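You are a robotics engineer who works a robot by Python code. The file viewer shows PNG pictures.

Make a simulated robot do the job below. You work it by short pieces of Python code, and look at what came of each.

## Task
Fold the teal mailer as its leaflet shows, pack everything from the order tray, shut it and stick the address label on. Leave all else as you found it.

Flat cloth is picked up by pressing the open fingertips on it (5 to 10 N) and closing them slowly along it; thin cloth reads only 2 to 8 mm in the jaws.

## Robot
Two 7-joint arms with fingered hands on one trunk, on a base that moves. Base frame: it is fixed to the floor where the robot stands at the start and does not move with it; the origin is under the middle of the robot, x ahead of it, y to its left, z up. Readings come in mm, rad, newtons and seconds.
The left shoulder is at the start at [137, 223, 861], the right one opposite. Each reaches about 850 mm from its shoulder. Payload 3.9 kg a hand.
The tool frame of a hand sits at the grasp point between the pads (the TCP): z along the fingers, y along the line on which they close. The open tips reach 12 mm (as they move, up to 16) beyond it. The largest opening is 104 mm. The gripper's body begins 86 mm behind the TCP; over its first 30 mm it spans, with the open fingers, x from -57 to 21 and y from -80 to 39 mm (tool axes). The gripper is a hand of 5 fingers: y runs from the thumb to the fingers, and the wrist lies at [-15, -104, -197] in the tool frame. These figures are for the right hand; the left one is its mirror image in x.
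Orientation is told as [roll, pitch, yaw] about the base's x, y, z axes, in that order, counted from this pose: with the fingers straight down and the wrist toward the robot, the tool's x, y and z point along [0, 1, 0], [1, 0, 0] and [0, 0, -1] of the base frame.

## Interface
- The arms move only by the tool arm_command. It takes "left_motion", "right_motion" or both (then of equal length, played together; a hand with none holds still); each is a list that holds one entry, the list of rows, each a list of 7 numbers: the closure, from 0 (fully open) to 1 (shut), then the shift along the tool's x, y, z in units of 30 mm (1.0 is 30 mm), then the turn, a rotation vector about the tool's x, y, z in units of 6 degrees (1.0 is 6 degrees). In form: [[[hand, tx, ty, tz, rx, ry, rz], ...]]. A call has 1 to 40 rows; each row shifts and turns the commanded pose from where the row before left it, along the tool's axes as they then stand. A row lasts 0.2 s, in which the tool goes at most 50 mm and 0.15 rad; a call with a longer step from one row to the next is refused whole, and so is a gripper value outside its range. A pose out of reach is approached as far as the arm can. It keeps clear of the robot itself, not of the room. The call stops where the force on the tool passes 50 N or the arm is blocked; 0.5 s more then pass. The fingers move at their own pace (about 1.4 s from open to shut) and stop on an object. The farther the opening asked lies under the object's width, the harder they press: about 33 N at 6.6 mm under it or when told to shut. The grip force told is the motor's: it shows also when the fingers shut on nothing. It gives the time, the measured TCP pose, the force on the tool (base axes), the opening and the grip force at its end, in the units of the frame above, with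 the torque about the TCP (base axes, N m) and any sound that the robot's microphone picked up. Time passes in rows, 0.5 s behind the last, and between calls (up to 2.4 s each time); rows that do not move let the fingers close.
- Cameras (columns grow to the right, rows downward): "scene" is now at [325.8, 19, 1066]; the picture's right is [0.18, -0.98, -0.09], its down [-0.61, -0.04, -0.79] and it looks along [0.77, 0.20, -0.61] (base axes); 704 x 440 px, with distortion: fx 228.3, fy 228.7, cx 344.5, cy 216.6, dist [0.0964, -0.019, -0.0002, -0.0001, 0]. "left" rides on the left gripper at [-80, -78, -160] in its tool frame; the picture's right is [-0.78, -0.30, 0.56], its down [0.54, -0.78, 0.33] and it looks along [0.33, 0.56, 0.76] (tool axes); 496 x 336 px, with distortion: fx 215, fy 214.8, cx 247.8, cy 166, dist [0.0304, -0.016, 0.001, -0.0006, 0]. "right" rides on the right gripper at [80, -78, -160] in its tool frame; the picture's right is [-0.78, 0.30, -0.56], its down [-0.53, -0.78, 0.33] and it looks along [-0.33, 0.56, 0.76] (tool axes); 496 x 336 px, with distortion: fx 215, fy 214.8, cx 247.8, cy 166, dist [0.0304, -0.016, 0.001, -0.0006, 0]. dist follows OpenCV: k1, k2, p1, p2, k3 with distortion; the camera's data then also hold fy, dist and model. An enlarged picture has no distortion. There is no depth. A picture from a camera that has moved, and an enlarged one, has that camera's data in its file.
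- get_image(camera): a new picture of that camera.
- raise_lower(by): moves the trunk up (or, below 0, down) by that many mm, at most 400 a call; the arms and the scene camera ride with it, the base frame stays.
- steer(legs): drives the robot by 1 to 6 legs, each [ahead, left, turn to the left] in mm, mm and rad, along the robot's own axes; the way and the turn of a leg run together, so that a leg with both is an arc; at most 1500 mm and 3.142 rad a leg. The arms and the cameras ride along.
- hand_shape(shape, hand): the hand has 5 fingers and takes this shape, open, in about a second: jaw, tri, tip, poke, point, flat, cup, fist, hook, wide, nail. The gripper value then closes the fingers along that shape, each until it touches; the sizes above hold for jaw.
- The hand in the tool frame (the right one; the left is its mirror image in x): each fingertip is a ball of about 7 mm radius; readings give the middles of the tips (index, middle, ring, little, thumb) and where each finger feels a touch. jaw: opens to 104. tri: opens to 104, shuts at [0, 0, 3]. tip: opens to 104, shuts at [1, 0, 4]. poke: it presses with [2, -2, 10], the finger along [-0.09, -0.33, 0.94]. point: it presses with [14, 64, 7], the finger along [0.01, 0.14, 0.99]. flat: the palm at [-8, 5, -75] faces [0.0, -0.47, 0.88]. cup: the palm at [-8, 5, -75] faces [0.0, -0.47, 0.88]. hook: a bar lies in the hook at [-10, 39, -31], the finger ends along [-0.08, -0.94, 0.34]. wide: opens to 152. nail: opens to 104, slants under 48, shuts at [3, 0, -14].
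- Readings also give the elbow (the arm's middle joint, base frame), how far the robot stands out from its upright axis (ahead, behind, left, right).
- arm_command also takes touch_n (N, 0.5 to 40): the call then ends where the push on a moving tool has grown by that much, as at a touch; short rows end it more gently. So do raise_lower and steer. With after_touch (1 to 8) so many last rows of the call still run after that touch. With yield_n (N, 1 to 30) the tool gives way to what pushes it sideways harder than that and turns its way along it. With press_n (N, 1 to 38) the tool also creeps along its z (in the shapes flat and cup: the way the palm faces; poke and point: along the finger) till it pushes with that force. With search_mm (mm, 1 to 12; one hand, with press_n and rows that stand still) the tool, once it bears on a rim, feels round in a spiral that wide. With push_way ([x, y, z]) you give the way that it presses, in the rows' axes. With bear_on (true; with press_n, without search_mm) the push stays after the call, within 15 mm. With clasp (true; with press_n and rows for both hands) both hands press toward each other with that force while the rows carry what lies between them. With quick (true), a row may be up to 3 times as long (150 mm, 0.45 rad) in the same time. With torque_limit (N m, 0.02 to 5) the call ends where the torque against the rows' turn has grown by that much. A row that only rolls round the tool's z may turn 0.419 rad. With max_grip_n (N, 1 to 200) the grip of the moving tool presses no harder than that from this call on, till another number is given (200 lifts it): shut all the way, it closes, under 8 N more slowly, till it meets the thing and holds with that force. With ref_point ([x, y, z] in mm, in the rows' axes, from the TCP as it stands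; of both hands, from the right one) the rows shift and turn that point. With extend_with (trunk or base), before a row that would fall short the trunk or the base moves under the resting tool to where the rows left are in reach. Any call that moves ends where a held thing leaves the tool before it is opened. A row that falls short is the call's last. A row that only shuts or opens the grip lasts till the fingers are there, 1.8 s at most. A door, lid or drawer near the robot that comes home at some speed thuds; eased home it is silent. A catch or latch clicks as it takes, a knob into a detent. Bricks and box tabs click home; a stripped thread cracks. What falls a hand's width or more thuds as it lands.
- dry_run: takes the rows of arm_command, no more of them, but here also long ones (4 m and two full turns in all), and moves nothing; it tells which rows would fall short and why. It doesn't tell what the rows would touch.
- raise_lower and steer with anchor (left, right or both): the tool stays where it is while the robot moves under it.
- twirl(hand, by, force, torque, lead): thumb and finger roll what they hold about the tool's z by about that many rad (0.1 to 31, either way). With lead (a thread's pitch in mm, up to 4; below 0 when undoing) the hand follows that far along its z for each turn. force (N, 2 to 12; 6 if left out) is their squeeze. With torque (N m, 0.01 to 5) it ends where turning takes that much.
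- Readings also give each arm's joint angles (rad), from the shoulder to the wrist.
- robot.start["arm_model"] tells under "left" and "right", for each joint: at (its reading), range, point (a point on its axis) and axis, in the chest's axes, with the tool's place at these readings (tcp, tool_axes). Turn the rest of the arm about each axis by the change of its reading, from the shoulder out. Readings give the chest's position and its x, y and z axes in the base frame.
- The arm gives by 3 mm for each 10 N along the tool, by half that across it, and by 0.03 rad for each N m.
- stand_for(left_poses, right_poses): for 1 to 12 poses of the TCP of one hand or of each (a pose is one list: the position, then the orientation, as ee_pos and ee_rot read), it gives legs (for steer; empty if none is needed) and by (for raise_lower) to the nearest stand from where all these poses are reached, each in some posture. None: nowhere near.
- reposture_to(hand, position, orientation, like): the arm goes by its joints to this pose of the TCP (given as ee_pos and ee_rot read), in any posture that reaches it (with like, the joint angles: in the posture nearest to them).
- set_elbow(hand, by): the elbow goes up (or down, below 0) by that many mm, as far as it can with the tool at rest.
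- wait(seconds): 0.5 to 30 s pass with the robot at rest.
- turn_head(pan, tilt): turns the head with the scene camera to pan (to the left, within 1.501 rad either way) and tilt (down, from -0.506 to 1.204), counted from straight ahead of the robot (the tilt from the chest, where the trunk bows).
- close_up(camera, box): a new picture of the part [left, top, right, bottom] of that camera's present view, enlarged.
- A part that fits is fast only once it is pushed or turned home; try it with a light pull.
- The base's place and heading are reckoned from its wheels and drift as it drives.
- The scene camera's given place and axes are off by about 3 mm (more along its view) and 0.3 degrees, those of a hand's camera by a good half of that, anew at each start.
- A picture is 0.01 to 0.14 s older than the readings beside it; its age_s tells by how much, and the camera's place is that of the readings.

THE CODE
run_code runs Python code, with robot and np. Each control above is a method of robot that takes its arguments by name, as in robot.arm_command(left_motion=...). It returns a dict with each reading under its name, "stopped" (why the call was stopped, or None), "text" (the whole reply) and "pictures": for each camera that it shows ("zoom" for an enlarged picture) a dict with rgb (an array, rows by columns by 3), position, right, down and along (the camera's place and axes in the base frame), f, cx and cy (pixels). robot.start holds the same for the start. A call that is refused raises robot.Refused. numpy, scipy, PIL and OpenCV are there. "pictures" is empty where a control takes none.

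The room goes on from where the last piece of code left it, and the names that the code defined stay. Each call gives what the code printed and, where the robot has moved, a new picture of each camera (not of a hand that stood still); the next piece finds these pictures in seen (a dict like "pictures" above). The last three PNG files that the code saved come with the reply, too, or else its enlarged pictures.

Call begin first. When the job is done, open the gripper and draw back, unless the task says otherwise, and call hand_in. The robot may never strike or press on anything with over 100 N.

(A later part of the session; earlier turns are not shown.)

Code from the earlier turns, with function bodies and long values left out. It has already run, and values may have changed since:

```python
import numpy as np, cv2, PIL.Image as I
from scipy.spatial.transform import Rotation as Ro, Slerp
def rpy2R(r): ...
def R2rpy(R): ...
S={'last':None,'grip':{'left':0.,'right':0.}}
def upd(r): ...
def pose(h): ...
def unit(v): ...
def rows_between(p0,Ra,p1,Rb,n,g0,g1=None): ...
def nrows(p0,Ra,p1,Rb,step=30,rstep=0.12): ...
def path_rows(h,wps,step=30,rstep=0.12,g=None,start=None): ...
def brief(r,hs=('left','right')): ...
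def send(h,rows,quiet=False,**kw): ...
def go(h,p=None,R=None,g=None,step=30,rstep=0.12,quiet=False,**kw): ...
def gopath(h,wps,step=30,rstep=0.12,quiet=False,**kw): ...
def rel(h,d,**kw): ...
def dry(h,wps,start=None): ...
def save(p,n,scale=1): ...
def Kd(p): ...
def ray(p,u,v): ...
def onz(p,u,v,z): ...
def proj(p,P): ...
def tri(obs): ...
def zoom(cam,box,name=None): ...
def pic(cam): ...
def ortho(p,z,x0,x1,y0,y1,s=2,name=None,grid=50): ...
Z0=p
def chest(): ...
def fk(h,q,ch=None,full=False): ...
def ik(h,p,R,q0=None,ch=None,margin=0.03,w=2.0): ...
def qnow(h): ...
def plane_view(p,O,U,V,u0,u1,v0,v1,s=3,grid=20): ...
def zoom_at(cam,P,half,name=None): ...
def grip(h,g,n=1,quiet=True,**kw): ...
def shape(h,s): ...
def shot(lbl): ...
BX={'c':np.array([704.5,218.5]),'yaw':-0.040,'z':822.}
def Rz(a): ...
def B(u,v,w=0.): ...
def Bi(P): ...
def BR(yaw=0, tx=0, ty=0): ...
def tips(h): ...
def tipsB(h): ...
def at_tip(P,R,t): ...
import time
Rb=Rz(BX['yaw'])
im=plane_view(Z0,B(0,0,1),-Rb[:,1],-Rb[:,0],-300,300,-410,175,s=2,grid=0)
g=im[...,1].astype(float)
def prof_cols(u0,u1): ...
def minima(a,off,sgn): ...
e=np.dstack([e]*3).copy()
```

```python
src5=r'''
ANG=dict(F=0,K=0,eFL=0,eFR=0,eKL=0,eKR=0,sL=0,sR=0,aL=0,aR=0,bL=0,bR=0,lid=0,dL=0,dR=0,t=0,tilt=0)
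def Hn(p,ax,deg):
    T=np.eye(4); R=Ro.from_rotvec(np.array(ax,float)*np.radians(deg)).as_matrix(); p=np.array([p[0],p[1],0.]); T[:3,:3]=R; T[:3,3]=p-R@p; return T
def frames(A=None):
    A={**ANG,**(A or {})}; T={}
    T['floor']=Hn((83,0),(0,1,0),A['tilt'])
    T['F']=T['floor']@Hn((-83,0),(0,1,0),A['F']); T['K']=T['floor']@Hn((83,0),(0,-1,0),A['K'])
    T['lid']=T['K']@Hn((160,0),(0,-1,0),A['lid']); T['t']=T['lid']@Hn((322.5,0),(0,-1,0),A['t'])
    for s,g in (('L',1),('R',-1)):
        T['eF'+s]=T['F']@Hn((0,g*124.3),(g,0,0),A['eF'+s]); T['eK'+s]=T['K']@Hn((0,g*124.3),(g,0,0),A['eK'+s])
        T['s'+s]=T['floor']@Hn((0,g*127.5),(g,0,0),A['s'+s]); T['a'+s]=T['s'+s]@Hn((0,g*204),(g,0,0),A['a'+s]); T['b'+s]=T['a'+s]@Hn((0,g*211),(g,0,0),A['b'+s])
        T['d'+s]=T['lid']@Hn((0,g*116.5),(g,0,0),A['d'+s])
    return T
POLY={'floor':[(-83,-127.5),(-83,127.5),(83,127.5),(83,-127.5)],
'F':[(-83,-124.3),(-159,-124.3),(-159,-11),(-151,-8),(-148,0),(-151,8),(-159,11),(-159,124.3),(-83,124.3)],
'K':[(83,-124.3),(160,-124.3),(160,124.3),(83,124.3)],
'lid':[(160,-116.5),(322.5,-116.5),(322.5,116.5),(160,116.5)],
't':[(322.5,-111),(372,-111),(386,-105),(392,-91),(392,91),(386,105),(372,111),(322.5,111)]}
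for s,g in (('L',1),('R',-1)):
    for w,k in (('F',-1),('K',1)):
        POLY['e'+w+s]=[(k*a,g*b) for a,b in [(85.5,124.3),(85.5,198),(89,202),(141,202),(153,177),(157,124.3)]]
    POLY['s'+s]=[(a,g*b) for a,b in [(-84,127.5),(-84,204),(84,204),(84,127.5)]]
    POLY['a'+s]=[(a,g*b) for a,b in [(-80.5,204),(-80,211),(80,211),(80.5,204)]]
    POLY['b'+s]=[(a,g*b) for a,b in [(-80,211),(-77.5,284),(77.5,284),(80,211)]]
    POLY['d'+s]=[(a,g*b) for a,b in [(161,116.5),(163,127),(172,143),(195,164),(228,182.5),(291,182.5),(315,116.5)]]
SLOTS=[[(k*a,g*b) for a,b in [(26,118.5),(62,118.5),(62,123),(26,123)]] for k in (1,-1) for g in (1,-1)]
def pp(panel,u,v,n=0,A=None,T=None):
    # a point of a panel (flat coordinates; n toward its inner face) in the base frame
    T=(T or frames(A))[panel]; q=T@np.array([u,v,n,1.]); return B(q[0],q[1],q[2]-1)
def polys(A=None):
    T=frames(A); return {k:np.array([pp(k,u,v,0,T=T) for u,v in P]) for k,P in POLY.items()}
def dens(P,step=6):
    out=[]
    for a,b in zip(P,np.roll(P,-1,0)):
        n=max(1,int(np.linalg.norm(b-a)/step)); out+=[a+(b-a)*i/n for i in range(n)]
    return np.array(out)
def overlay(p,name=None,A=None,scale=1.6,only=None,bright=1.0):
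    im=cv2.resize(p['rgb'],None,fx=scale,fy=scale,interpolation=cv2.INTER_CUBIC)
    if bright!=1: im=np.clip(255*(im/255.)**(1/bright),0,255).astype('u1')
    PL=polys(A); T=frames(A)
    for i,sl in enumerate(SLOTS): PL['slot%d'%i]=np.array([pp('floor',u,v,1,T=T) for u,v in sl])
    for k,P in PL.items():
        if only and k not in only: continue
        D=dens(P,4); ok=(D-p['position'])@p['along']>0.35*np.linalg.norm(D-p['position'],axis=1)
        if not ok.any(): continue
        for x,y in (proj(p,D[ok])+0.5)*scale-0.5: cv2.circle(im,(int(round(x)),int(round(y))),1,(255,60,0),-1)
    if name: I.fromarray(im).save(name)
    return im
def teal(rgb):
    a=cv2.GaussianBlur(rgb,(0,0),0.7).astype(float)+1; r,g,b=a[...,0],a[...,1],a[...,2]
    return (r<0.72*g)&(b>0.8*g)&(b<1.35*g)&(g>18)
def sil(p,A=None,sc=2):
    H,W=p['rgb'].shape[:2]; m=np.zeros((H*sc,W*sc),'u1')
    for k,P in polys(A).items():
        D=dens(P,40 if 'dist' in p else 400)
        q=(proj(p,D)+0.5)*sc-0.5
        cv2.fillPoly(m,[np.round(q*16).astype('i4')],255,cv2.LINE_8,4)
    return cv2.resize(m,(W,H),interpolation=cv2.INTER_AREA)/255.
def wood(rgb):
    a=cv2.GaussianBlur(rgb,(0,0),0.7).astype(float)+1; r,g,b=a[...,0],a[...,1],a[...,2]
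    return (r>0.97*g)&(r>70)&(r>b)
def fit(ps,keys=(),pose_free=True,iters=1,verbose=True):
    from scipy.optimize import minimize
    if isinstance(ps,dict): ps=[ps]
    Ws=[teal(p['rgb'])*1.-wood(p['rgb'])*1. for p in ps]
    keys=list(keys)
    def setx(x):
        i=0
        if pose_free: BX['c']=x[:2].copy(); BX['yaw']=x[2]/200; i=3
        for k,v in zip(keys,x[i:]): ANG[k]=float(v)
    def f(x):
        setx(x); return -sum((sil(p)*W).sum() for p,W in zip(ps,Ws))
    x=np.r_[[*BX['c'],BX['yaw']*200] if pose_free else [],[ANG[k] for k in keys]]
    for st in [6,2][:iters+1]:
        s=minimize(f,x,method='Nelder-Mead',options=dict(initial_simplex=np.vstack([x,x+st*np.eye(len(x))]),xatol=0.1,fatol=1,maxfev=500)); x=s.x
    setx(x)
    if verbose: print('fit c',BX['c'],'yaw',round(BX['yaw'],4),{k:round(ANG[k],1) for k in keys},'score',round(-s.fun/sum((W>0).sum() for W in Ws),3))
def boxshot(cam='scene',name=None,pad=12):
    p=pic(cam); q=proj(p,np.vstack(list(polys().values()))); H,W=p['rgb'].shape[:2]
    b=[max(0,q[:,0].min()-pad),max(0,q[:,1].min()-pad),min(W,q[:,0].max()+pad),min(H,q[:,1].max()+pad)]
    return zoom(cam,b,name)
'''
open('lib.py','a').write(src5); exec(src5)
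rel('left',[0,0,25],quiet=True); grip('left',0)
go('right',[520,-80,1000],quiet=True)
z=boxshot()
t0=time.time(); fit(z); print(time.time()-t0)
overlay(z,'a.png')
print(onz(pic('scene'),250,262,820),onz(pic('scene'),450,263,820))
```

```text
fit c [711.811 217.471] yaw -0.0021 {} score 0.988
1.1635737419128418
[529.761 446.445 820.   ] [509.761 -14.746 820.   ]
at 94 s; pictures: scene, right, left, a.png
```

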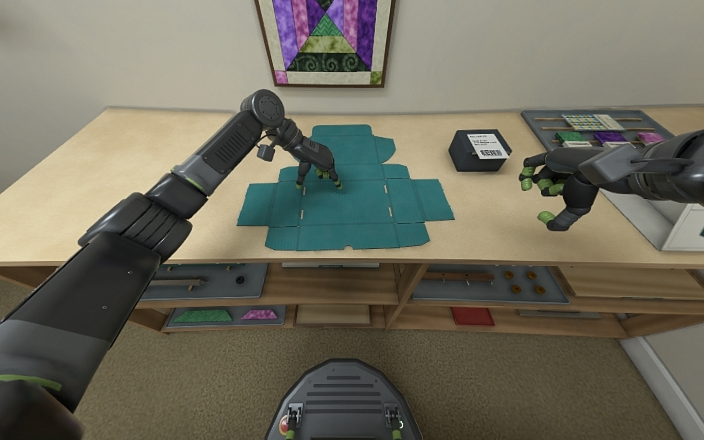

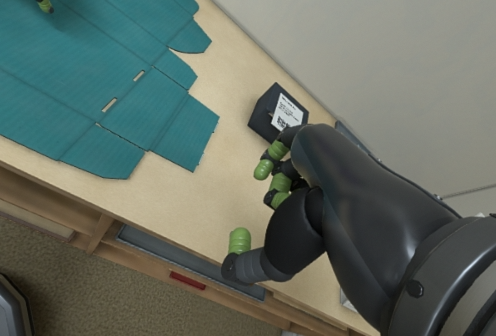

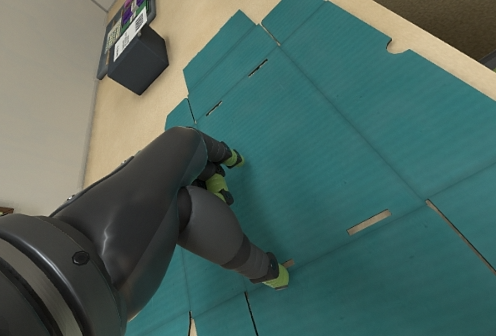

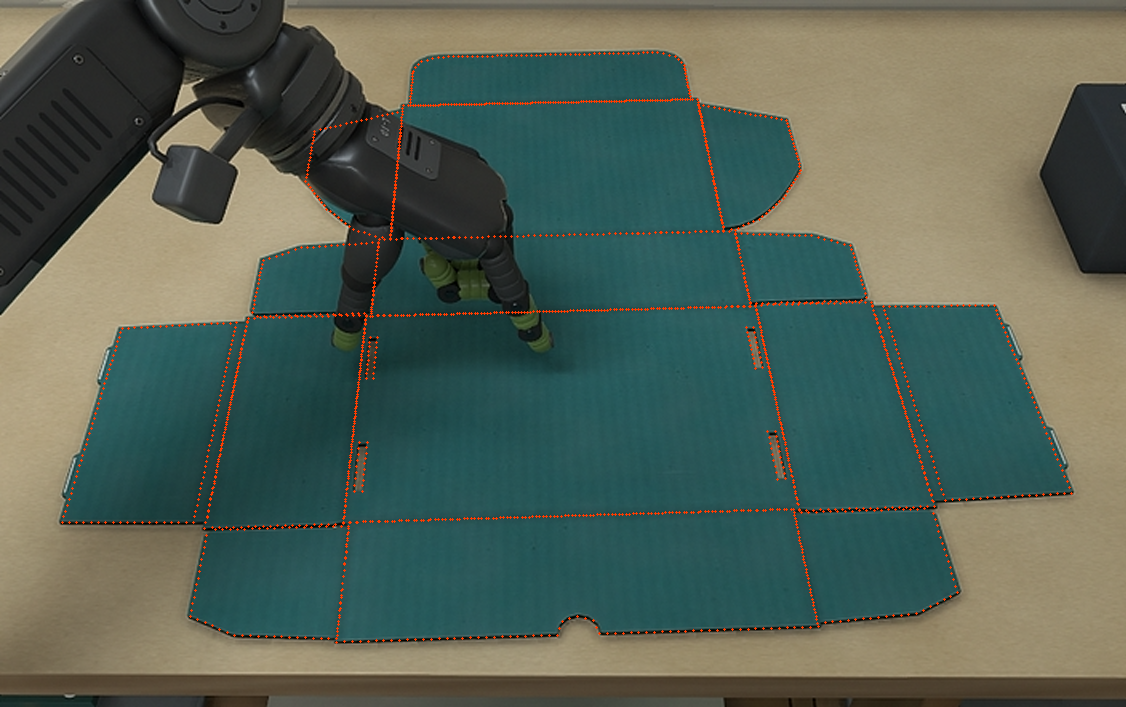

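```python
go('left',B(30,50,22),BR(-90,-0.5),quiet=True)
r=rel('left',[0,0,-20],step=2,touch_n=3)
r=send('left',[[0,0,0,0,0,0,0]]*5,press_n=7)
print(tipsB('left'))
def carry_pose(h,c_new,yaw_new):
    p,R=pose(h); d=Rz(yaw_new-BX['yaw']); q=d@(p-np.r_[BX['c'],p[2]])+np.r_[c_new,p[2]]
    return q,d@R
q,Rn=carry_pose('left',np.array([647,222.]),-0.042)
r=go('left',q,Rn,step=6,press_n=7,bear_on=True)
BX['c']=np.array([647,222.]); BX['yaw']=-0.042
z=boxshot(); fit(z); overlay(z,'a.png');
```

```text
left pos [741.6, 268.0, 831.6] rot [-0.004, -0.011, -1.576] F [0.4, 0.5, 0.5] T [0.08, -0.01, 0.0] w 96.5 gf 0.0
  stopped: stopped in row 8 (left hand): the force on the tool changed by as much as was asked; the commanded pose now lies on the row's line, as far along as the tool got | left_touch: [-, -, -, -, [0.2, -59.8, 7.4]] ; left joints allow a turn about the tool's z of: [0.524, -3.316] ; stopped in row 8 (left hand): the force on the tool changed by as much as was asked; the commanded pose now lies on the row's line, as far along as the tool got
left pos [741.7, 270.1, 830.6] rot [-0.004, -0.007, -1.578] F [0.0, 2.5, 7.5] T [0.2, 0.0, -0.03] w 89.9 gf 0.1
  stopped: None | left_mean force: [0.27, 0.74, 5.01] ; left_touch: [[-1.0, 59.2, 7.4], -, -, -, [-1.9, -58.8, 7.7]] ; right_mean force: [-0.17, -0.14, -0.18] ; left joints allow a turn about the tool's z of: [0.524, -3.316]
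[[ 28.066  -7.111   7.124]
 [ 39.184  56.374  55.638]
 [ 54.729  59.05   63.457]
 [ 67.569  61.234  70.49 ]
 [ 30.069 111.48    6.688]]
left pos [681.3, 271.4, 832.0] rot [0.004, -0.02, -1.614] F [3.3, -0.4, 8.3] T [-0.2, 0.04, 0.02] w 87.8 gf 0.1
  stopped: None | left_still pressing with: 7 ; left_touch: [[-1.0, 54.0, 10.1], -, -, -, [-1.9, -59.7, 8.1]] ; left joints allow a turn about the tool's z of: [1.92, -3.665]
fit c [674.075 214.337] yaw 0.1302 {} score 0.985
at 106 s; pictures: scene, left, a.png
```

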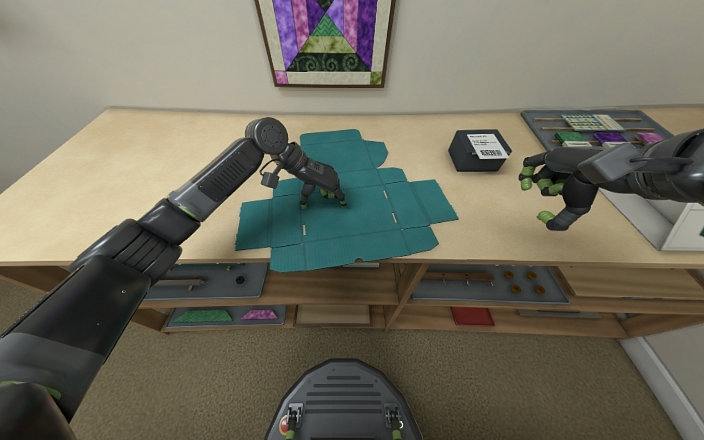

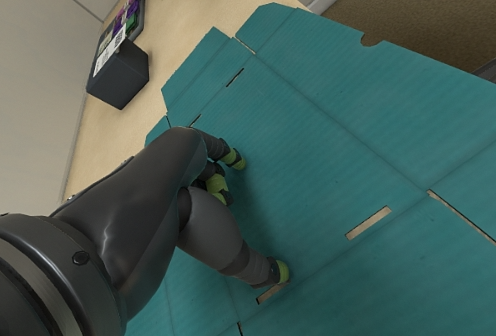

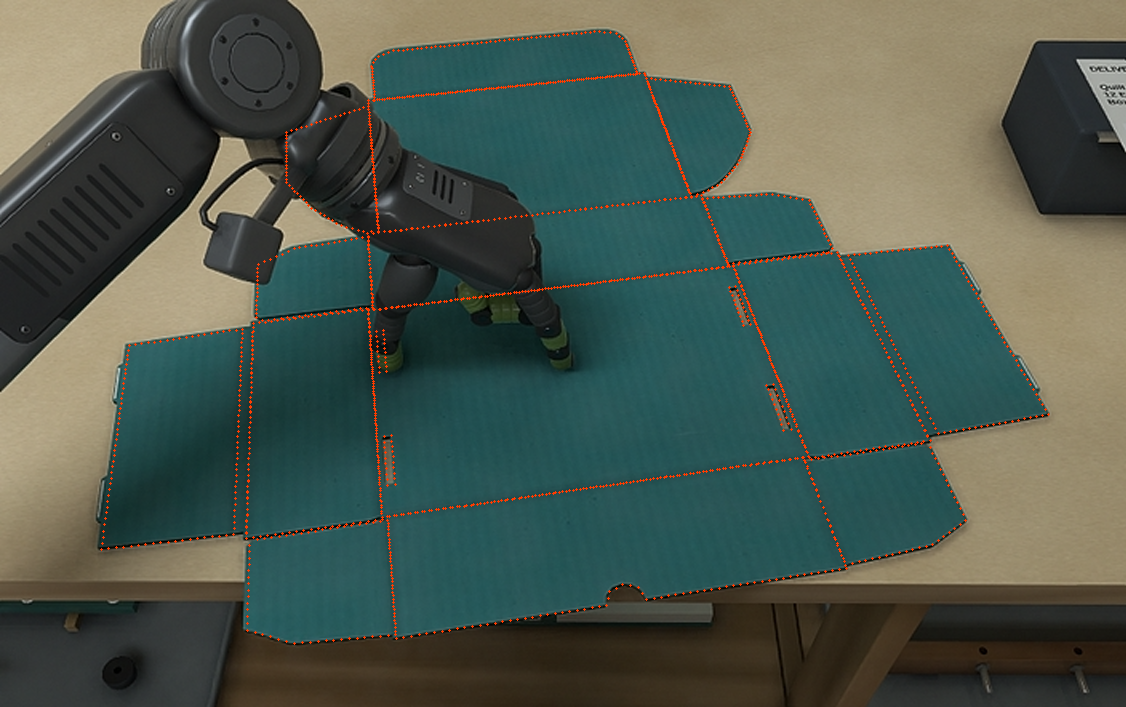

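```python
rel('left',[0,0,30],quiet=True); r=shape('left','wide'); print(r['left_fingertips'])
go('left',B(20,0,25),BR(-90,0),quiet=True)
r=rel('left',[0,0,-40],step=2,touch_n=3)
r=send('left',[[0,0,0,0,0,0,0]]*5,press_n=6)
print(tipsB('left'))
z=zoom_at('left',pose('left')[0],90,'b.png')
```

```text
[[-5.6, 82.2, -13.4], [10.4, 81.4, -12.2], [28.8, 74.2, -12.2], [46.1, 71.1, -29.7], [1.5, -82.7, -14.2]]
left pos [694.2, 217.2, 816.0] rot [-0.001, -0.007, -1.44] F [-0.1, -0.7, 1.1] T [-0.03, 0.01, -0.04] w 152.1 gf 0.1
  stopped: stopped in row 18 (left hand): the force on the tool changed by as much as was asked; the commanded pose now lies on the row's line, as far along as the tool got | left_touch: [-, [9.5, 87.5, -7.8], -, -, [-0.4, -84.5, -7.9]] ; left joints allow a turn about the tool's z of: [1.047, -3.316] ; stopped in row 18 (left hand): the force on the tool changed by as much as was asked; the commanded pose now lies on the row's line, as far along as the tool got
left pos [693.4, 216.8, 814.9] rot [0.005, -0.012, -1.436] F [-0.3, 1.2, 6.4] T [-0.12, -0.06, 0.02] w 152.1 gf 0.0
  stopped: None | left_mean force: [-0.28, 0.6, 4.03] ; left_touch: [-, [9.2, 87.9, -7.1], -, -, [0.3, -83.8, -8.7]] ; right_mean force: [-0.15, -0.11, 0.07] ; left joints allow a turn about the tool's z of: [1.047, -3.316]
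[[ 13.69  -82.613   8.461]
 [ 30.396 -83.242   7.953]
 [ 45.978 -82.73   11.226]
 [ 65.153 -76.313  30.247]
 [ 19.315  84.209   6.991]]
at 116 s; pictures: scene, left, b.png
```

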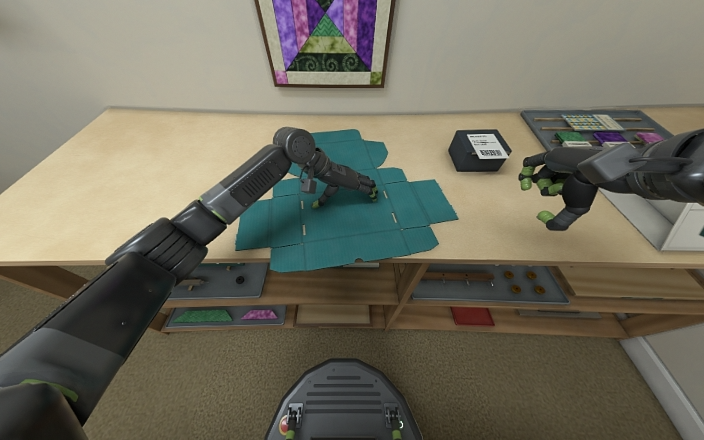

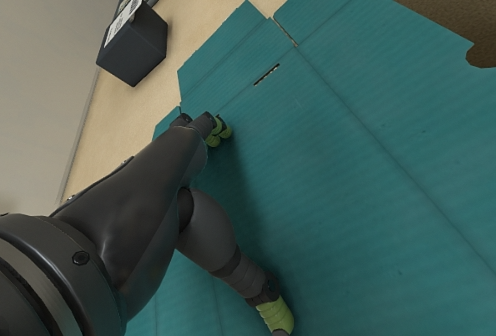

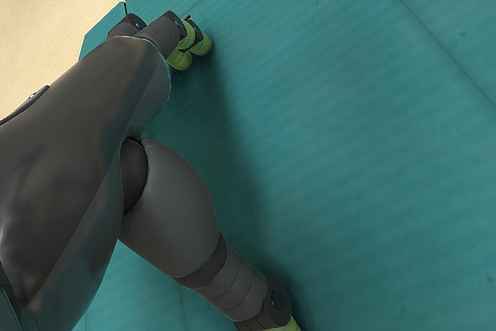

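```python
src6=r'''
def both(lw,rw,step=30,rstep=0.12,quiet=False,**kw):
    # lw, rw: equally many waypoints (p,R[,g]) for each hand; None holds
    L=[];Rr=[]; st={h:pose(h) for h in ('left','right')}; g=dict(S['grip'])
    for a,b in zip(lw,rw):
        tg={}
        for h,w in (('left',a),('right',b)):
            w=w or (None,None)
            tg[h]=(st[h][0] if w[0] is None else np.array(w[0],float), st[h][1] if len(w)<2 or w[1] is None else w[1])
            if len(w)>2 and w[2] is not None: g[h]=w[2]
        n=max(nrows(*st[h],*tg[h],step,rstep) for h in tg)
        L+=rows_between(*st['left'],*tg['left'],n,g['left']); Rr+=rows_between(*st['right'],*tg['right'],n,g['right']); st=tg
    for i in range(0,len(L),40):
        r=upd(robot.arm_command(left_motion=[[[float(x) for x in q] for q in L[i:i+40]]],right_motion=[[[float(x) for x in q] for q in Rr[i:i+40]]],**kw))
        if r['stopped']: break
    S['grip']=g
    if not quiet: brief(r)
    return r
def ftip(h,i=0): return np.array(S['last'][h+'_fingertips'][i],float)
def tp(h,P,R,i=0): return np.array(P,float)-R@ftip(h,i)
def press(h,N=8,n=5,**kw):
    r=rel(h,[0,0,-30],step=2.5,touch_n=2.5,quiet=True)
    r=send(h,[[S['grip'][h],0,0,0,0,0,0]]*n,press_n=N,push_way=list(map(float,pose(h)[1].T@[0,0,-1.])),bear_on=True,**kw); return r
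def at_tip(P,R,t): return np.array(P)-R@np.array(t,float)
def carry_pose(h,c_new,yaw_new):
    p,R=pose(h); d=Rz(yaw_new-BX['yaw']); q=d@(p-np.r_[BX['c'],p[2]])+np.r_[c_new,p[2]]
    return q,d@R
'''
open('lib.py','a').write(src6); exec(src6)
rel('left',[0,40,70],quiet=True); shape('left','point'); shape('right','point')
Rl=BR(-70,-10); Rr=BR(60,-10)
both([(tp('left',B(20,95,70),Rl),Rl),(tp('left',B(20,95,20),Rl),Rl)],[(tp('right',B(20,-95,70),Rr),Rr),(tp('right',B(20,-95,20),Rr),Rr)])
press('left',5); press('right',5)
print(tipsB('left')[0],tipsB('right')[0])
```

```text
left pos [667.8, 375.3, 831.1] rot [-0.003, -0.172, -1.09] F [0.3, 0.7, 0.4] T [-0.02, -0.01, -0.01] w 0.1 gf 0.0
right pos [695.3, 63.0, 832.9] rot [-0.001, -0.175, 1.178] F [0.4, -0.2, 0.5] T [-0.01, 0.0, 0.03] w 96.0 gf 0.1
  stopped: None | left joints allow a turn about the tool's z of: [2.793, -2.967] ; right joints allow a turn about the tool's z of: [3.491, -2.269]
left pos [666.0, 372.4, 815.9] rot [-0.005, -0.18, -1.088] F [0.4, 0.4, 3.1] T [-0.22, -0.07, -0.01] w 95.9 gf 0.1
  stopped: None | left_mean force: [0.14, -0.08, 3.3] ; left_still pressing with: 5 ; left_touch: [[-13.7, 62.8, 4.0], -, -, -, -] ; right_mean force: [0.04, -0.21, -0.01] ; left joints allow a turn about the tool's z of: [2.793, -1.92]
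right pos [697.0, 62.5, 817.1] rot [0.002, -0.187, 1.178] F [-1.0, -1.0, 5.2] T [0.31, -0.05, 0.0] w 0.1 gf 0.1
  stopped: None | left_mean force: [0.54, -0.98, 4.46] ; left_still pressing with: 5 ; left_touch: [[-14.2, 62.5, 4.8], -, -, -, -] ; right_mean force: [-0.74, -0.44, 3.32] ; right_still pressing with: 5 ; right_touch: [[13.9, 62.4, 4.9], -, -, -, -] ; right joints allow a turn about the tool's z of: [0.349, -2.269]
[22.322 94.812  6.46 ] [ 21.264 -93.457   7.005]
at 132 s; pictures: scene, right, left
```

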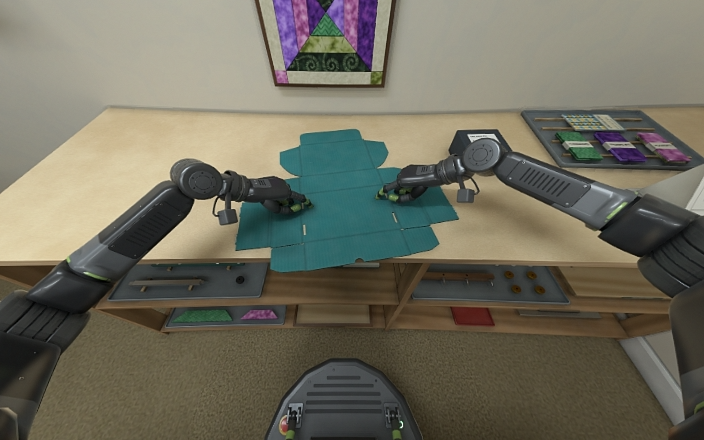

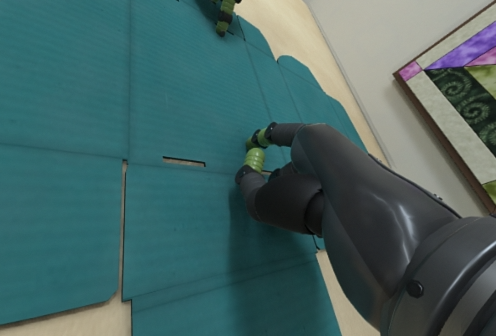

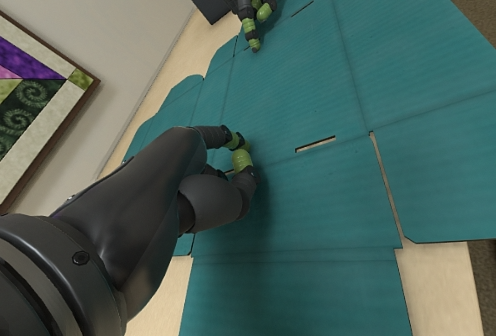

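```python
src7=r'''
def drag2(c,yaw,N=5):
    c=np.array(c,float)
    r=both([carry_pose('left',c,yaw)],[carry_pose('right',c,yaw)],step=5,rstep=0.03,press_n=N,bear_on=True)
    BX['c']=c; BX['yaw']=yaw; return r
'''
open('lib.py','a').write(src7); exec(src7)
drag2([645,222],-0.042)
z=boxshot(); fit(z); overlay(z,'a.png');
```

```text
left pos [666.8, 379.1, 814.7] rot [-0.006, -0.19, -1.253] F [1.9, -0.9, 5.6] T [-0.4, -0.03, 0.11] w 0.0 gf 0.0
right pos [644.3, 70.2, 814.9] rot [-0.001, -0.194, 1.0] F [3.6, 0.6, 6.1] T [0.34, -0.13, -0.19] w 0.1 gf 0.0
  stopped: None | left_still pressing with: 5 ; left_touch: [[-13.6, 62.1, 4.4], -, -, -, -] ; right_still pressing with: 5 ; right_touch: [[14.0, 62.1, 3.7], -, -, -, -] ; left joints allow a turn about the tool's z of: [2.443, -2.094] ; right joints allow a turn about the tool's z of: [2.967, -2.793]
fit c [671.746 216.408] yaw 0.1257 {} score 0.987
at 135 s; pictures: scene, right, left, a.png
```

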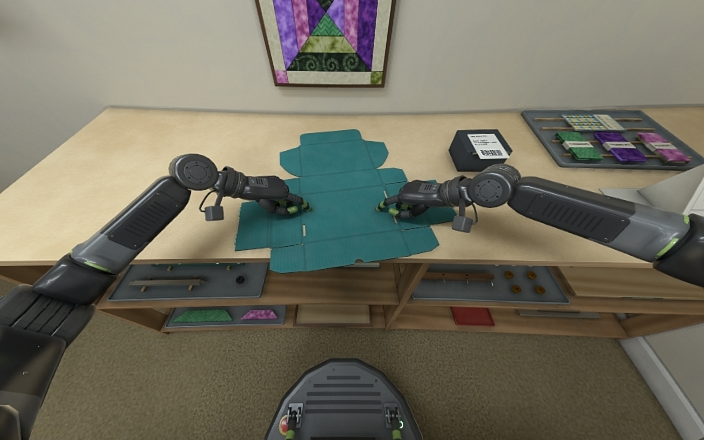

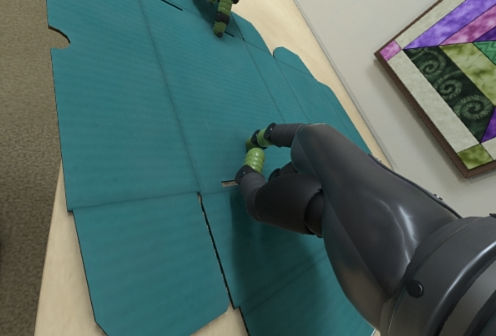

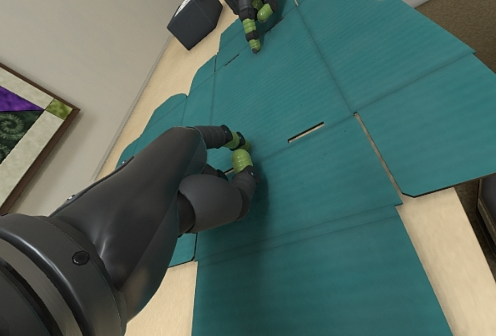

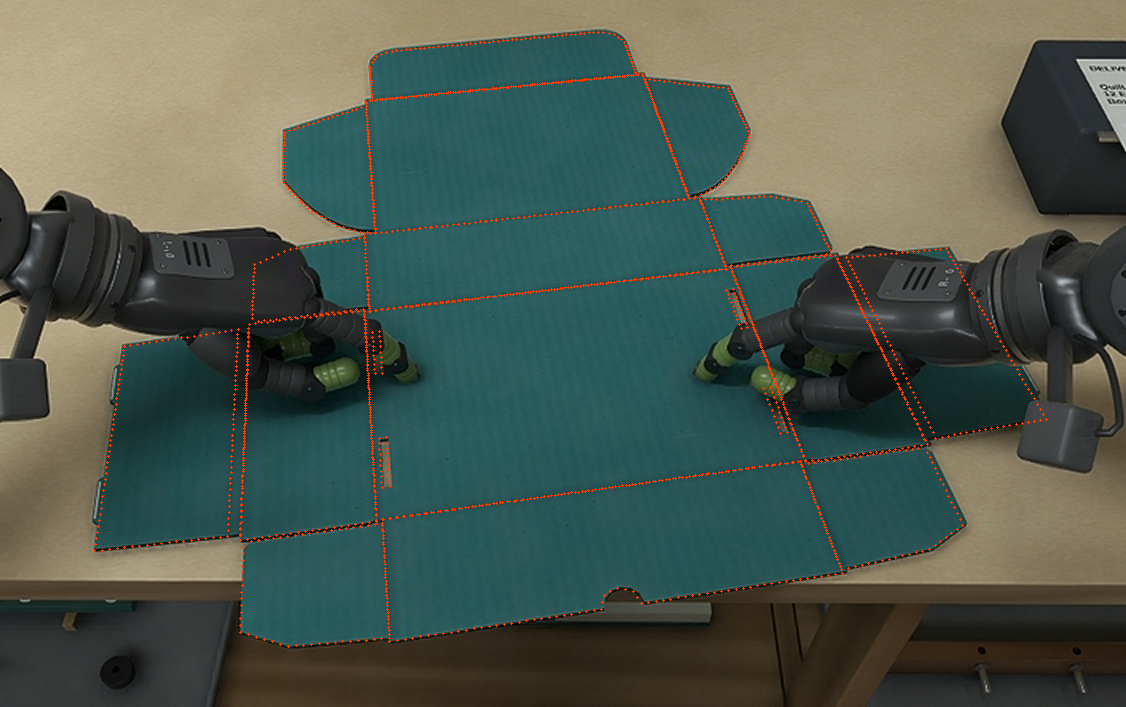

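```python
src8=r'''
PALM=[([(6,30,-84),(2,-45,-128)],13),([(-18,32,-83),(-15,-45,-128)],14),([(-45,24,-86),(-35,-42,-126)],13),([(-15,-45,-132),(-15,-104,-197)],31),([(-15,-104,-197),(-15,-106,-199)],46),([(80,-78,-160),(92,-98,-187)],22),([(92,-98,-187),(0,-95,-180)],10)]
CURL=[([(-11,33,-83),(-10,35,-31),(-10,6,-32),(-9,-4,-47)],8),([(-28,30,-84),(-27,32,-36),(-26,4,-38),(-25,-6,-55)],8),([(-45,25,-86),(-42,25,-45),(-39,2,-46),(-37,-8,-62)],8)]
def _th(a,b,c): return [([(8,-29,-98),a],12),([a,b],9),([b,c],7.5)]
def _ix(a,b,c): return [([(5,30,-83),a,b],8),([b,c],7)]
def _jaw(k):
    m=lambda o,c:tuple(np.array(o)*(1-k)+np.array(c)*k)
    return dict(index=_ix(m((6,47,-37),(6,19,-35)),m((5,57,-12),(6,11,-10)),m((5,58,3),(6,7,4))),
      thumb=_th(m((3,-43,-52),(3,-29,-50)),m((0,-54,-20),(1,-12,-17)),m((0,-60,2),(0,-8,3))),
      rest=[([(-11,33,-83),m((-11,64,-42),(-11,34,-30)),m((-11,66,-13),(-11,20,-7)),m((-11,59,4),(-11,7,4))],7.5),([(-28,30,-84),m((-28,58,-44),(-28,30,-34)),m((-28,63,-16),(-28,18,-10)),m((-28,60,0),(-27,8,0))],7.5),([(-45,25,-86),m((-44,45,-55),(-44,22,-48)),m((-43,54,-34),(-43,15,-26)),m((-43,57,-19),(-42,10,-12))],7.5)])
def _tip(k):
    m=lambda o,c:tuple(np.array(o)*(1-k)+np.array(c)*k)
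    return dict(index=_ix(m((3,50,-37),(4,19,-33)),m((1,57,-12),(3,10,-10)),m((0,58,3),(2,5,4))),thumb=_th(m((5,-43,-52),(5,-29,-50)),m((2,-54,-20),(2,-17,-15)),m((0,-59,2),(0,-7,3))),rest=CURL)
def hand_caps(sh,g=0):
    if sh=='nail': d=dict(index=_ix((3,64,-44),(1,50,-19),(0.5,30,-14)),thumb=_th((5,-44,-53),(3,-51,-23),(1,-31,-14)),rest=CURL)
    elif sh=='poke': d=dict(index=_ix((4,17,-34),(2,11,-9),(1.3,6.5,4.8)),thumb=_th((14,-42,-52),(13,-16,-26),(11,1,-40)),rest=CURL)
    elif sh=='point': d=dict(index=_ix((9,47,-37),(11,56,-12),(12.7,60.5,1.7)),thumb=_th((16,-12,-60),(18,15,-33),(18,33,-26)),rest=CURL)
    elif sh=='tip': d=_tip(g)
    elif sh=='jaw': d=_jaw(g)
    elif sh=='flat': d=dict(index=_ix((8,62,-55),(10,84,-32),(11.6,94,-21)),thumb=_th((28,5,-68),(37,35,-56),(44,56,-46)),rest=[([(-11,33,-83),(-11,72,-52),(-11,92,-29),(-11,103,-16)],7.5),([(-28,30,-84),(-30,68,-54),(-31,85,-31),(-32,88,-15)],7.5),([(-45,25,-86),(-50,55,-62),(-52,65,-42),(-53,65,-26)],7.5)])
    d['palm']=PALM; return d
def hand_spheres(h,p,R,sh,g=0):
    out={}
    for k,caps in hand_caps(sh,g).items():
        Ps=[];rs=[]
        for pts,r in caps:
            pts=np.array(pts,float)
            for a,b in zip(pts[:-1],pts[1:]):
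                n=max(2,int(np.linalg.norm(b-a)/5)); Ps+=list(np.linspace(a,b,n)); rs+=[r]*n
        Ps=np.array(Ps)
        if h=='left': Ps[:,0]*=-1
        out[k]=(Ps@R.T+p,np.array(rs,float))
    return out
def poly_dist(P2,Q):
    P2=np.array(P2,float); a=P2; b=np.roll(P2,-1,0); ab=b-a
    aq=Q[:,None,:2]-a[None]; t=np.clip((aq*ab).sum(2)/(ab*ab).sum(1),0,1)
    d=np.linalg.norm(aq-t[...,None]*ab,axis=2).min(1)
    y=Q[:,1:2]; cr=((a[:,1]>y)!=(b[:,1]>y))&(Q[:,0:1]<a[:,0]+(y-a[:,1])*ab[:,0]/np.where(ab[:,1]==0,1e-9,ab[:,1]))
    d[cr.sum(1)%2==1]=0
    return np.hypot(d,Q[:,2])
def table_dist(P):
    dx=np.maximum(0,TE[0]+TE[1]*P[:,1]-P[:,0]); dz=P[:,2]-820
    return np.where(dx>0,np.hypot(dx,np.maximum(dz,0)),dz)
TE=[518.3,0.042]
def clear(h,p,R,sh,g=0,A=None,thr=8,other=None):
    T=frames(A); out=[]; O=B(0,0,-1); Rb=Rz(BX['yaw'])
    hs=hand_spheres(h,p,R,sh,g)
    for k,(Ps,rs) in hs.items():
        L=(Ps-O)@Rb
        for n,P2 in POLY.items():
            Q=(L-T[n][:3,3])@T[n][:3,:3]; d=(poly_dist(P2,Q)-rs-1.2).min()
            if d<thr: out.append((k,n,round(float(d),1)))
        d=(table_dist(Ps)-rs).min()
        if d<thr: out.append((k,'table',round(float(d),1)))
        if other is not None:
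            for k2,(P2,r2) in other.items():
                d=(np.linalg.norm(Ps[:,None]-P2[None],axis=2)-rs[:,None]-r2[None]).min()
                if d<thr+15: out.append((k,'other '+k2,round(float(d),1)))
    return out
def cur_spheres(h): return hand_spheres(h,*pose(h),S['last'][h+'_shape'],S['grip'][h])
def ikpath(h,wps):
    q=qnow(h); out=[]
    for w in wps:
        q,e,er=ik(h,np.array(w[0]),w[1],q); out.append((np.round(q,2),round(e,1),round(er,3)))
    return out
'''
open('lib.py','a').write(src8); exec(src8)
# right: hold at the back right of the floor
Rr=BR(85,-5); pr=tp('right',B(45,-60,7),Rr)
oth=hand_spheres('right',pr,Rr,'point')
for F in (0,60,90,120): print(F,clear('right',pr,Rr,'point',A=dict(F=F),thr=15))
TH={'left':np.array([-1,-31,-14.4]),'right':np.array([1,-31,-14.4])}
wps=[]
for F in (0,15,30,45,60,75,90,105,115):
    R=BR(-5,np.interp(F,[0,30,115],[-27,-27,-10]))
    P=pp('F',-83-65,95,-8.5,A=dict(F=F)); p=at_tip(P,R,TH['left']); wps.append((p,R))
    print(F,clear('left',p,R,'nail',A=dict(F=F),other=oth))
for x in ikpath('left',wps): print(x)
```

```text
0 [('index', 'floor', -2.3), ('index', 'table', -0.1)]
60 [('index', 'floor', -2.3), ('index', 'table', -0.1)]
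90 [('index', 'floor', -2.3), ('index', 'table', -0.1)]
120 [('index', 'floor', -2.3), ('index', 'table', -0.1)]
0 [('thumb', 'F', 0.2)]
15 [('thumb', 'F', 0.1)]
30 [('thumb', 'F', 0.0)]
45 [('thumb', 'F', -0.1)]
60 [('thumb', 'F', -0.1)]
75 [('thumb', 'F', -0.2)]
90 [('thumb', 'F', -0.3)]
105 [('thumb', 'F', -0.4)]
115 [('thumb', 'F', -0.4)]
(array([ 0.1 ,  0.17, -0.8 ,  2.34, -0.7 , -1.43,  0.74]), np.float64(0.0), np.float64(0.0))
(array([ 0.13,  0.15, -0.8 ,  2.37, -0.69, -1.48,  0.69]), np.float64(0.0), np.float64(0.0))
(array([ 0.17,  0.12, -0.79,  2.39, -0.66, -1.53,  0.64]), np.float64(0.0), np.float64(0.0))
(array([ 0.24,  0.07, -0.74,  2.39, -0.58, -1.62,  0.57]), np.float64(0.0), np.float64(0.0))
(array([ 0.31,  0.03, -0.68,  2.37, -0.51, -1.7 ,  0.51]), np.float64(0.0), np.float64(0.0))
(array([ 0.38, -0.01, -0.61,  2.32, -0.44, -1.76,  0.47]), np.float64(0.0), np.float64(0.0))
(array([ 0.45, -0.03, -0.55,  2.27, -0.37, -1.8 ,  0.43]), np.float64(0.0), np.float64(0.0))
(array([ 0.5 , -0.05, -0.5 ,  2.19, -0.32, -1.82,  0.41]), np.float64(0.0), np.float64(0.0))
(array([ 0.53, -0.06, -0.46,  2.14, -0.28, -1.82,  0.4 ]), np.float64(0.0), np.float64(0.0))
at 135 s; pictures: none, as the robot has not moved
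```

```python
both([(pose('left')[0]+[0,0,70],None)],[(pose('right')[0]+[0,0,25],None)],quiet=True)
Rr=BR(85,-5); go('right',tp('right',B(45,-60,20),Rr),Rr,quiet=True)
press('right',9)
shape('left','nail'); grip('left',0.56)
def fw(F,r=65,v=95,n=-8.5,yaw=-20):
    R=BR(yaw,np.interp(F,[0,30,115],[-27,-27,-10]))
    return at_tip(pp('F',-83-r,v,n,A=dict(F=F)),R,TH['left']),R
p0,R=fw(0,r=100,n=-14)
w=[(p0+[0,0,70],R),(p0,R),fw(0,n=-14)]
print(dry('left',w+[fw(F) for F in (0,30,60,90,115)]))
for a in w: print(clear('left',*a,'nail'))
```

```text
right pos [739.5, 100.2, 821.1] rot [0.0, -0.109, 1.609] F [0.6, -2.2, 7.6] T [0.54, 0.13, -0.01] w 0.2 gf 0.2
  stopped: None | left_mean force: [0.01, 0.07, -0.14] ; right_mean force: [0.34, -1.36, 6.02] ; right_still pressing with: 9 ; right_touch: [[14.9, 63.8, 3.7], -, -, -, -] ; right joints allow a turn about the tool's z of: [3.665, -0.349]
left hand would fall short: row 4, 5 (row 4: joint 4 at its end (1 is at the shoulder); short by 47.0 mm and 0.279 rad; another posture of the arm reaches the last pose; with extend_with the robot looks for a place from which the rows are in reach)
left fingertips at the last pose, as now bent (base frame): [[655.0, 289.0, 894.0], [619.0, 307.0, 921.0], [618.0, 324.0, 928.0], [619.0, 335.0, 935.0], [596.0, 302.0, 884.0]]
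[]
[('index', 'F', 5.1), ('index', 'table', 7.3)]
[('index', 'F', 5.1), ('index', 'table', 7.3), ('thumb', 'F', 3.4)]
at 144 s; pictures: scene, right, left
```

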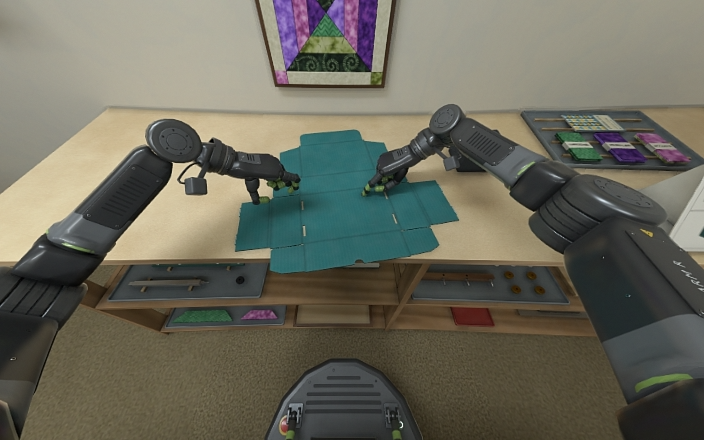

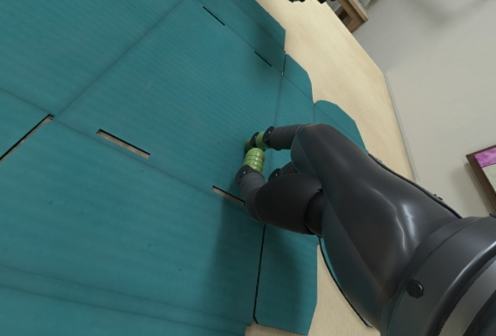

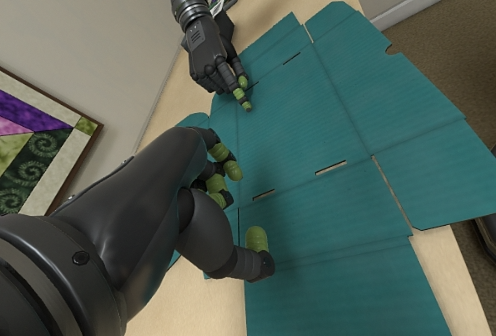

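```python
both([(pose('left')[0]+[40,0,0],None)],[(pose('right')[0]+[40,0,60],None)],quiet=True)
upd(robot.steer(legs=[[-70,0,0]])); upd(robot.turn_head(pan=0,tilt=0.75))
z=boxshot(); fit(z); overlay(z,'a.png')
p0,R=fw(0,r=100,n=-14)
w=[(p0+[0,0,70],R),(p0,R),fw(0,n=-14)]
print(dry('left',w+[fw(F) for F in (0,30,60,90,115)]))
```

```text
fit c [672.356 215.952] yaw 0.1266 {} score 0.98
every row is in reach
left fingertips at the last pose, as now bent (base frame): [[655.0, 290.0, 894.0], [619.0, 308.0, 921.0], [618.0, 325.0, 928.0], [618.0, 336.0, 935.0], [596.0, 303.0, 884.0]]
at 149 s; pictures: scene, right, left, a.png
```

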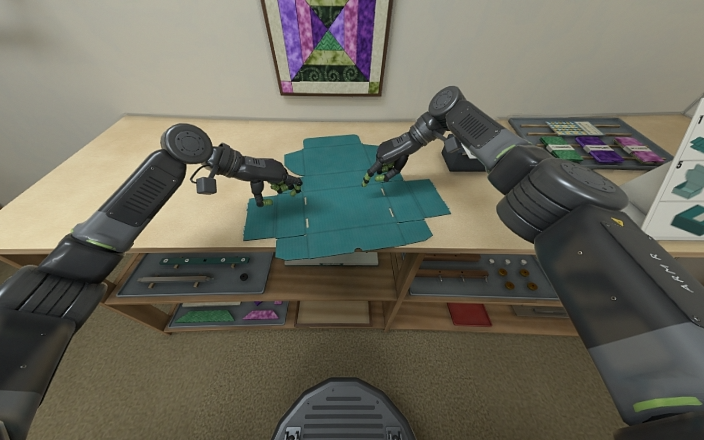

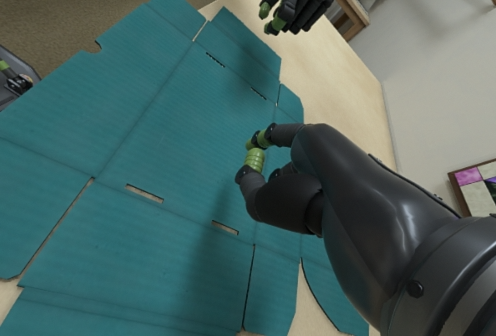

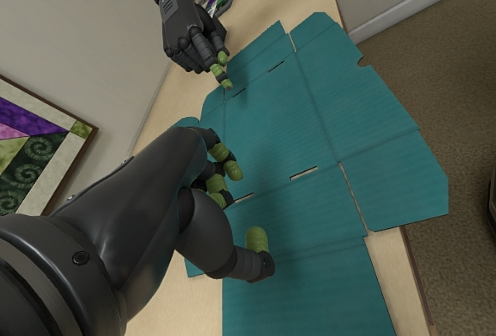

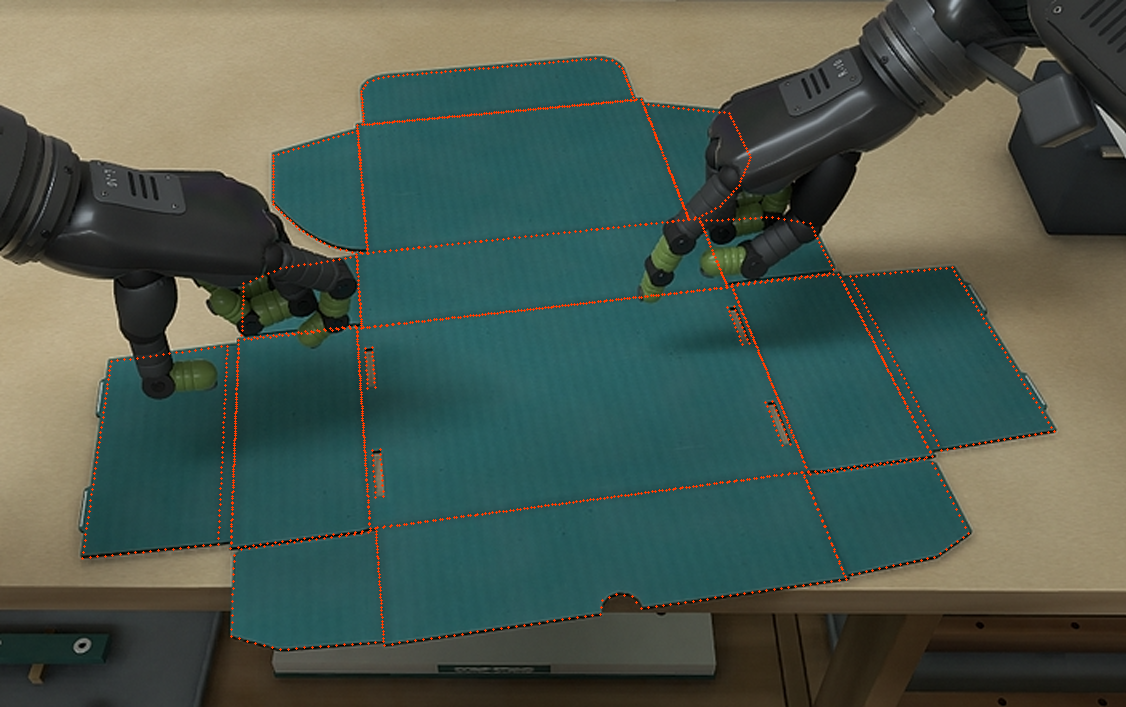

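```python
Rr=BR(85,-5); go('right',tp('right',B(45,-60,20),Rr),Rr,quiet=True)
press('right',9,quiet=True)
gopath('left',w[:1],quiet=True); gopath('left',w[1:],step=8,touch_n=6)
print(tipsB('left')[[0,4]])
z=zoom_at('left',tips('left')[4],50,'b.png')
gopath('left',[fw(F) for F in (0,10,20,30)],step=5)
ANG['F']=30; z=boxshot(); overlay(z,'a.png');
```

```text
left pos [547.7, 283.7, 808.1] rot [0.002, -0.469, -0.226] F [-0.8, -0.5, 0.1] T [0.01, -0.02, 0.01] w 45.7 gf 0.0
  stopped: None | left_touch: [-, -, -, -, [6.3, -40.9, -33.9]] ; right_still pressing with: 9 ; right_touch: [[13.2, 62.5, 5.7], -, -, -, -] ; left joints allow a turn about the tool's z of: [5.411, -1.222]
[[ -96.024   74.831   10.94 ]
 [-148.044   94.289  -15.072]]
left pos [552.2, 285.3, 847.9] rot [-0.003, -0.475, -0.217] F [-2.8, 0.6, -3.2] T [-0.01, -0.09, -0.02] w 46.3 gf 0.1
  stopped: None | left_touch: [-, -, -, -, [-0.1, -26.6, -19.1]] ; right_still pressing with: 9 ; right_touch: [[15.4, 66.3, 3.8], -, -, -, -] ; left joints allow a turn about the tool's z of: [5.411, -1.222]
at 164 s; pictures: scene, right, left, b.png, a.png
```

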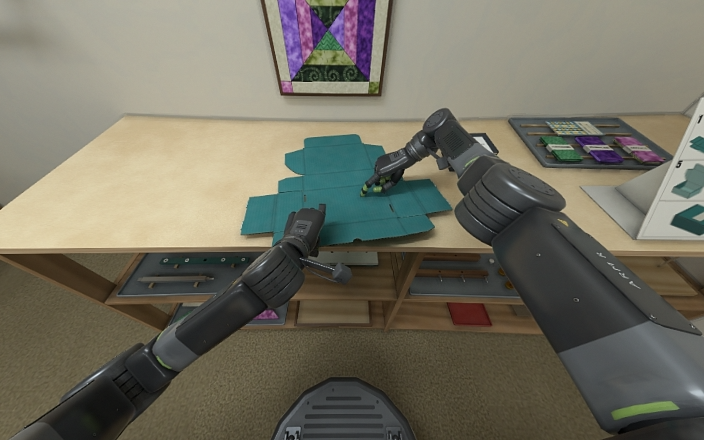

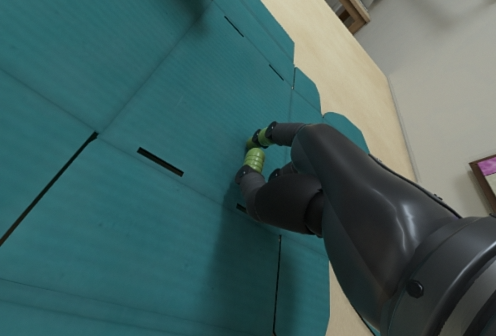

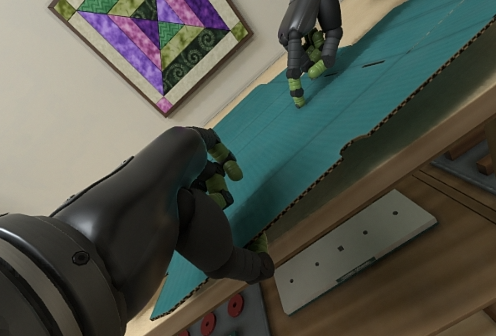

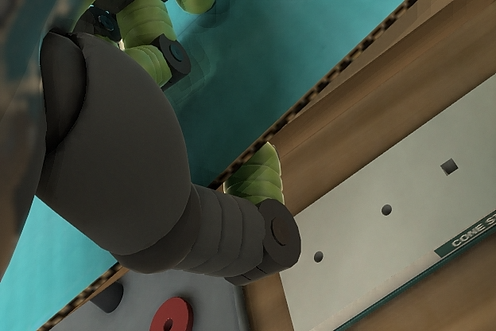

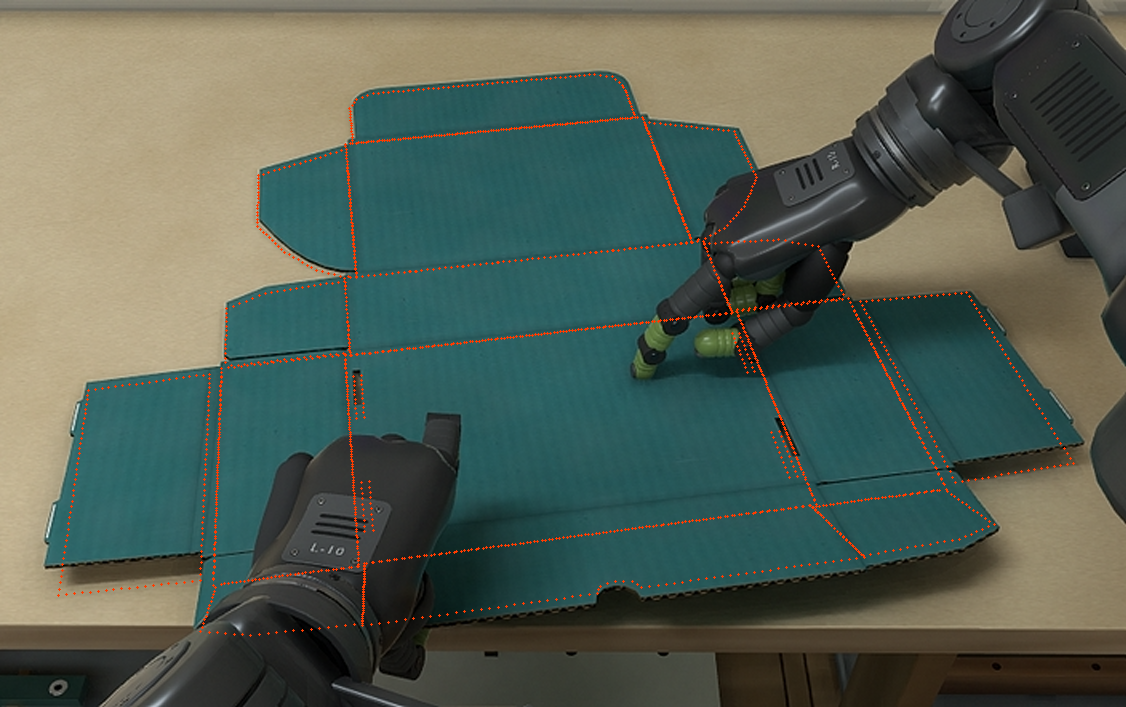

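```python
gopath('left',[fw(F) for F in (20,10,0)]+[fw(0,r=68,n=-13)],step=6)
ANG['F']=0
rel('right',[0,0,15],quiet=True)
for ty in (-15,15):
    Rr=BR(88,-5,ty); print(ty,Rr[:,2], clear('right',at_tip(B(-28,-40,7),Rr,[12.7,60.5,1.7]),Rr,'point',A=dict(F=125),thr=15,other=hand_spheres('left',*fw(120),'nail')))
z=boxshot(); fit(z,['F']); overlay(z,'a.png');
```

```text
left pos [543.0, 286.0, 810.7] rot [-0.001, -0.474, -0.226] F [0.4, 0.0, 0.0] T [0.01, -0.01, 0.04] w 46.1 gf 0.0
  stopped: None | right_still pressing with: 9 ; right_touch: [[13.8, 60.9, 5.4], -, -, -, -] ; left joints allow a turn about the tool's z of: [5.411, -1.222]
-15 [ 0.25   0.108 -0.962] [('index', 'floor', -0.2), ('index', 'F', -7.8), ('index', 'table', 2.0), ('thumb', 'F', -9.1), ('thumb', 'eFR', -2.6), ('rest', 'F', 9.3), ('palm', 'F', 13.6)]
15 [-0.265  0.06  -0.962] [('index', 'floor', -0.2), ('index', 'table', 2.0), ('thumb', 'F', 8.3), ('thumb', 'eFR', 10.3)]
fit c [674.213 216.594] yaw 0.1179 {'F': -0.8} score 0.98
at 167 s; pictures: scene, right, left, a.png
```

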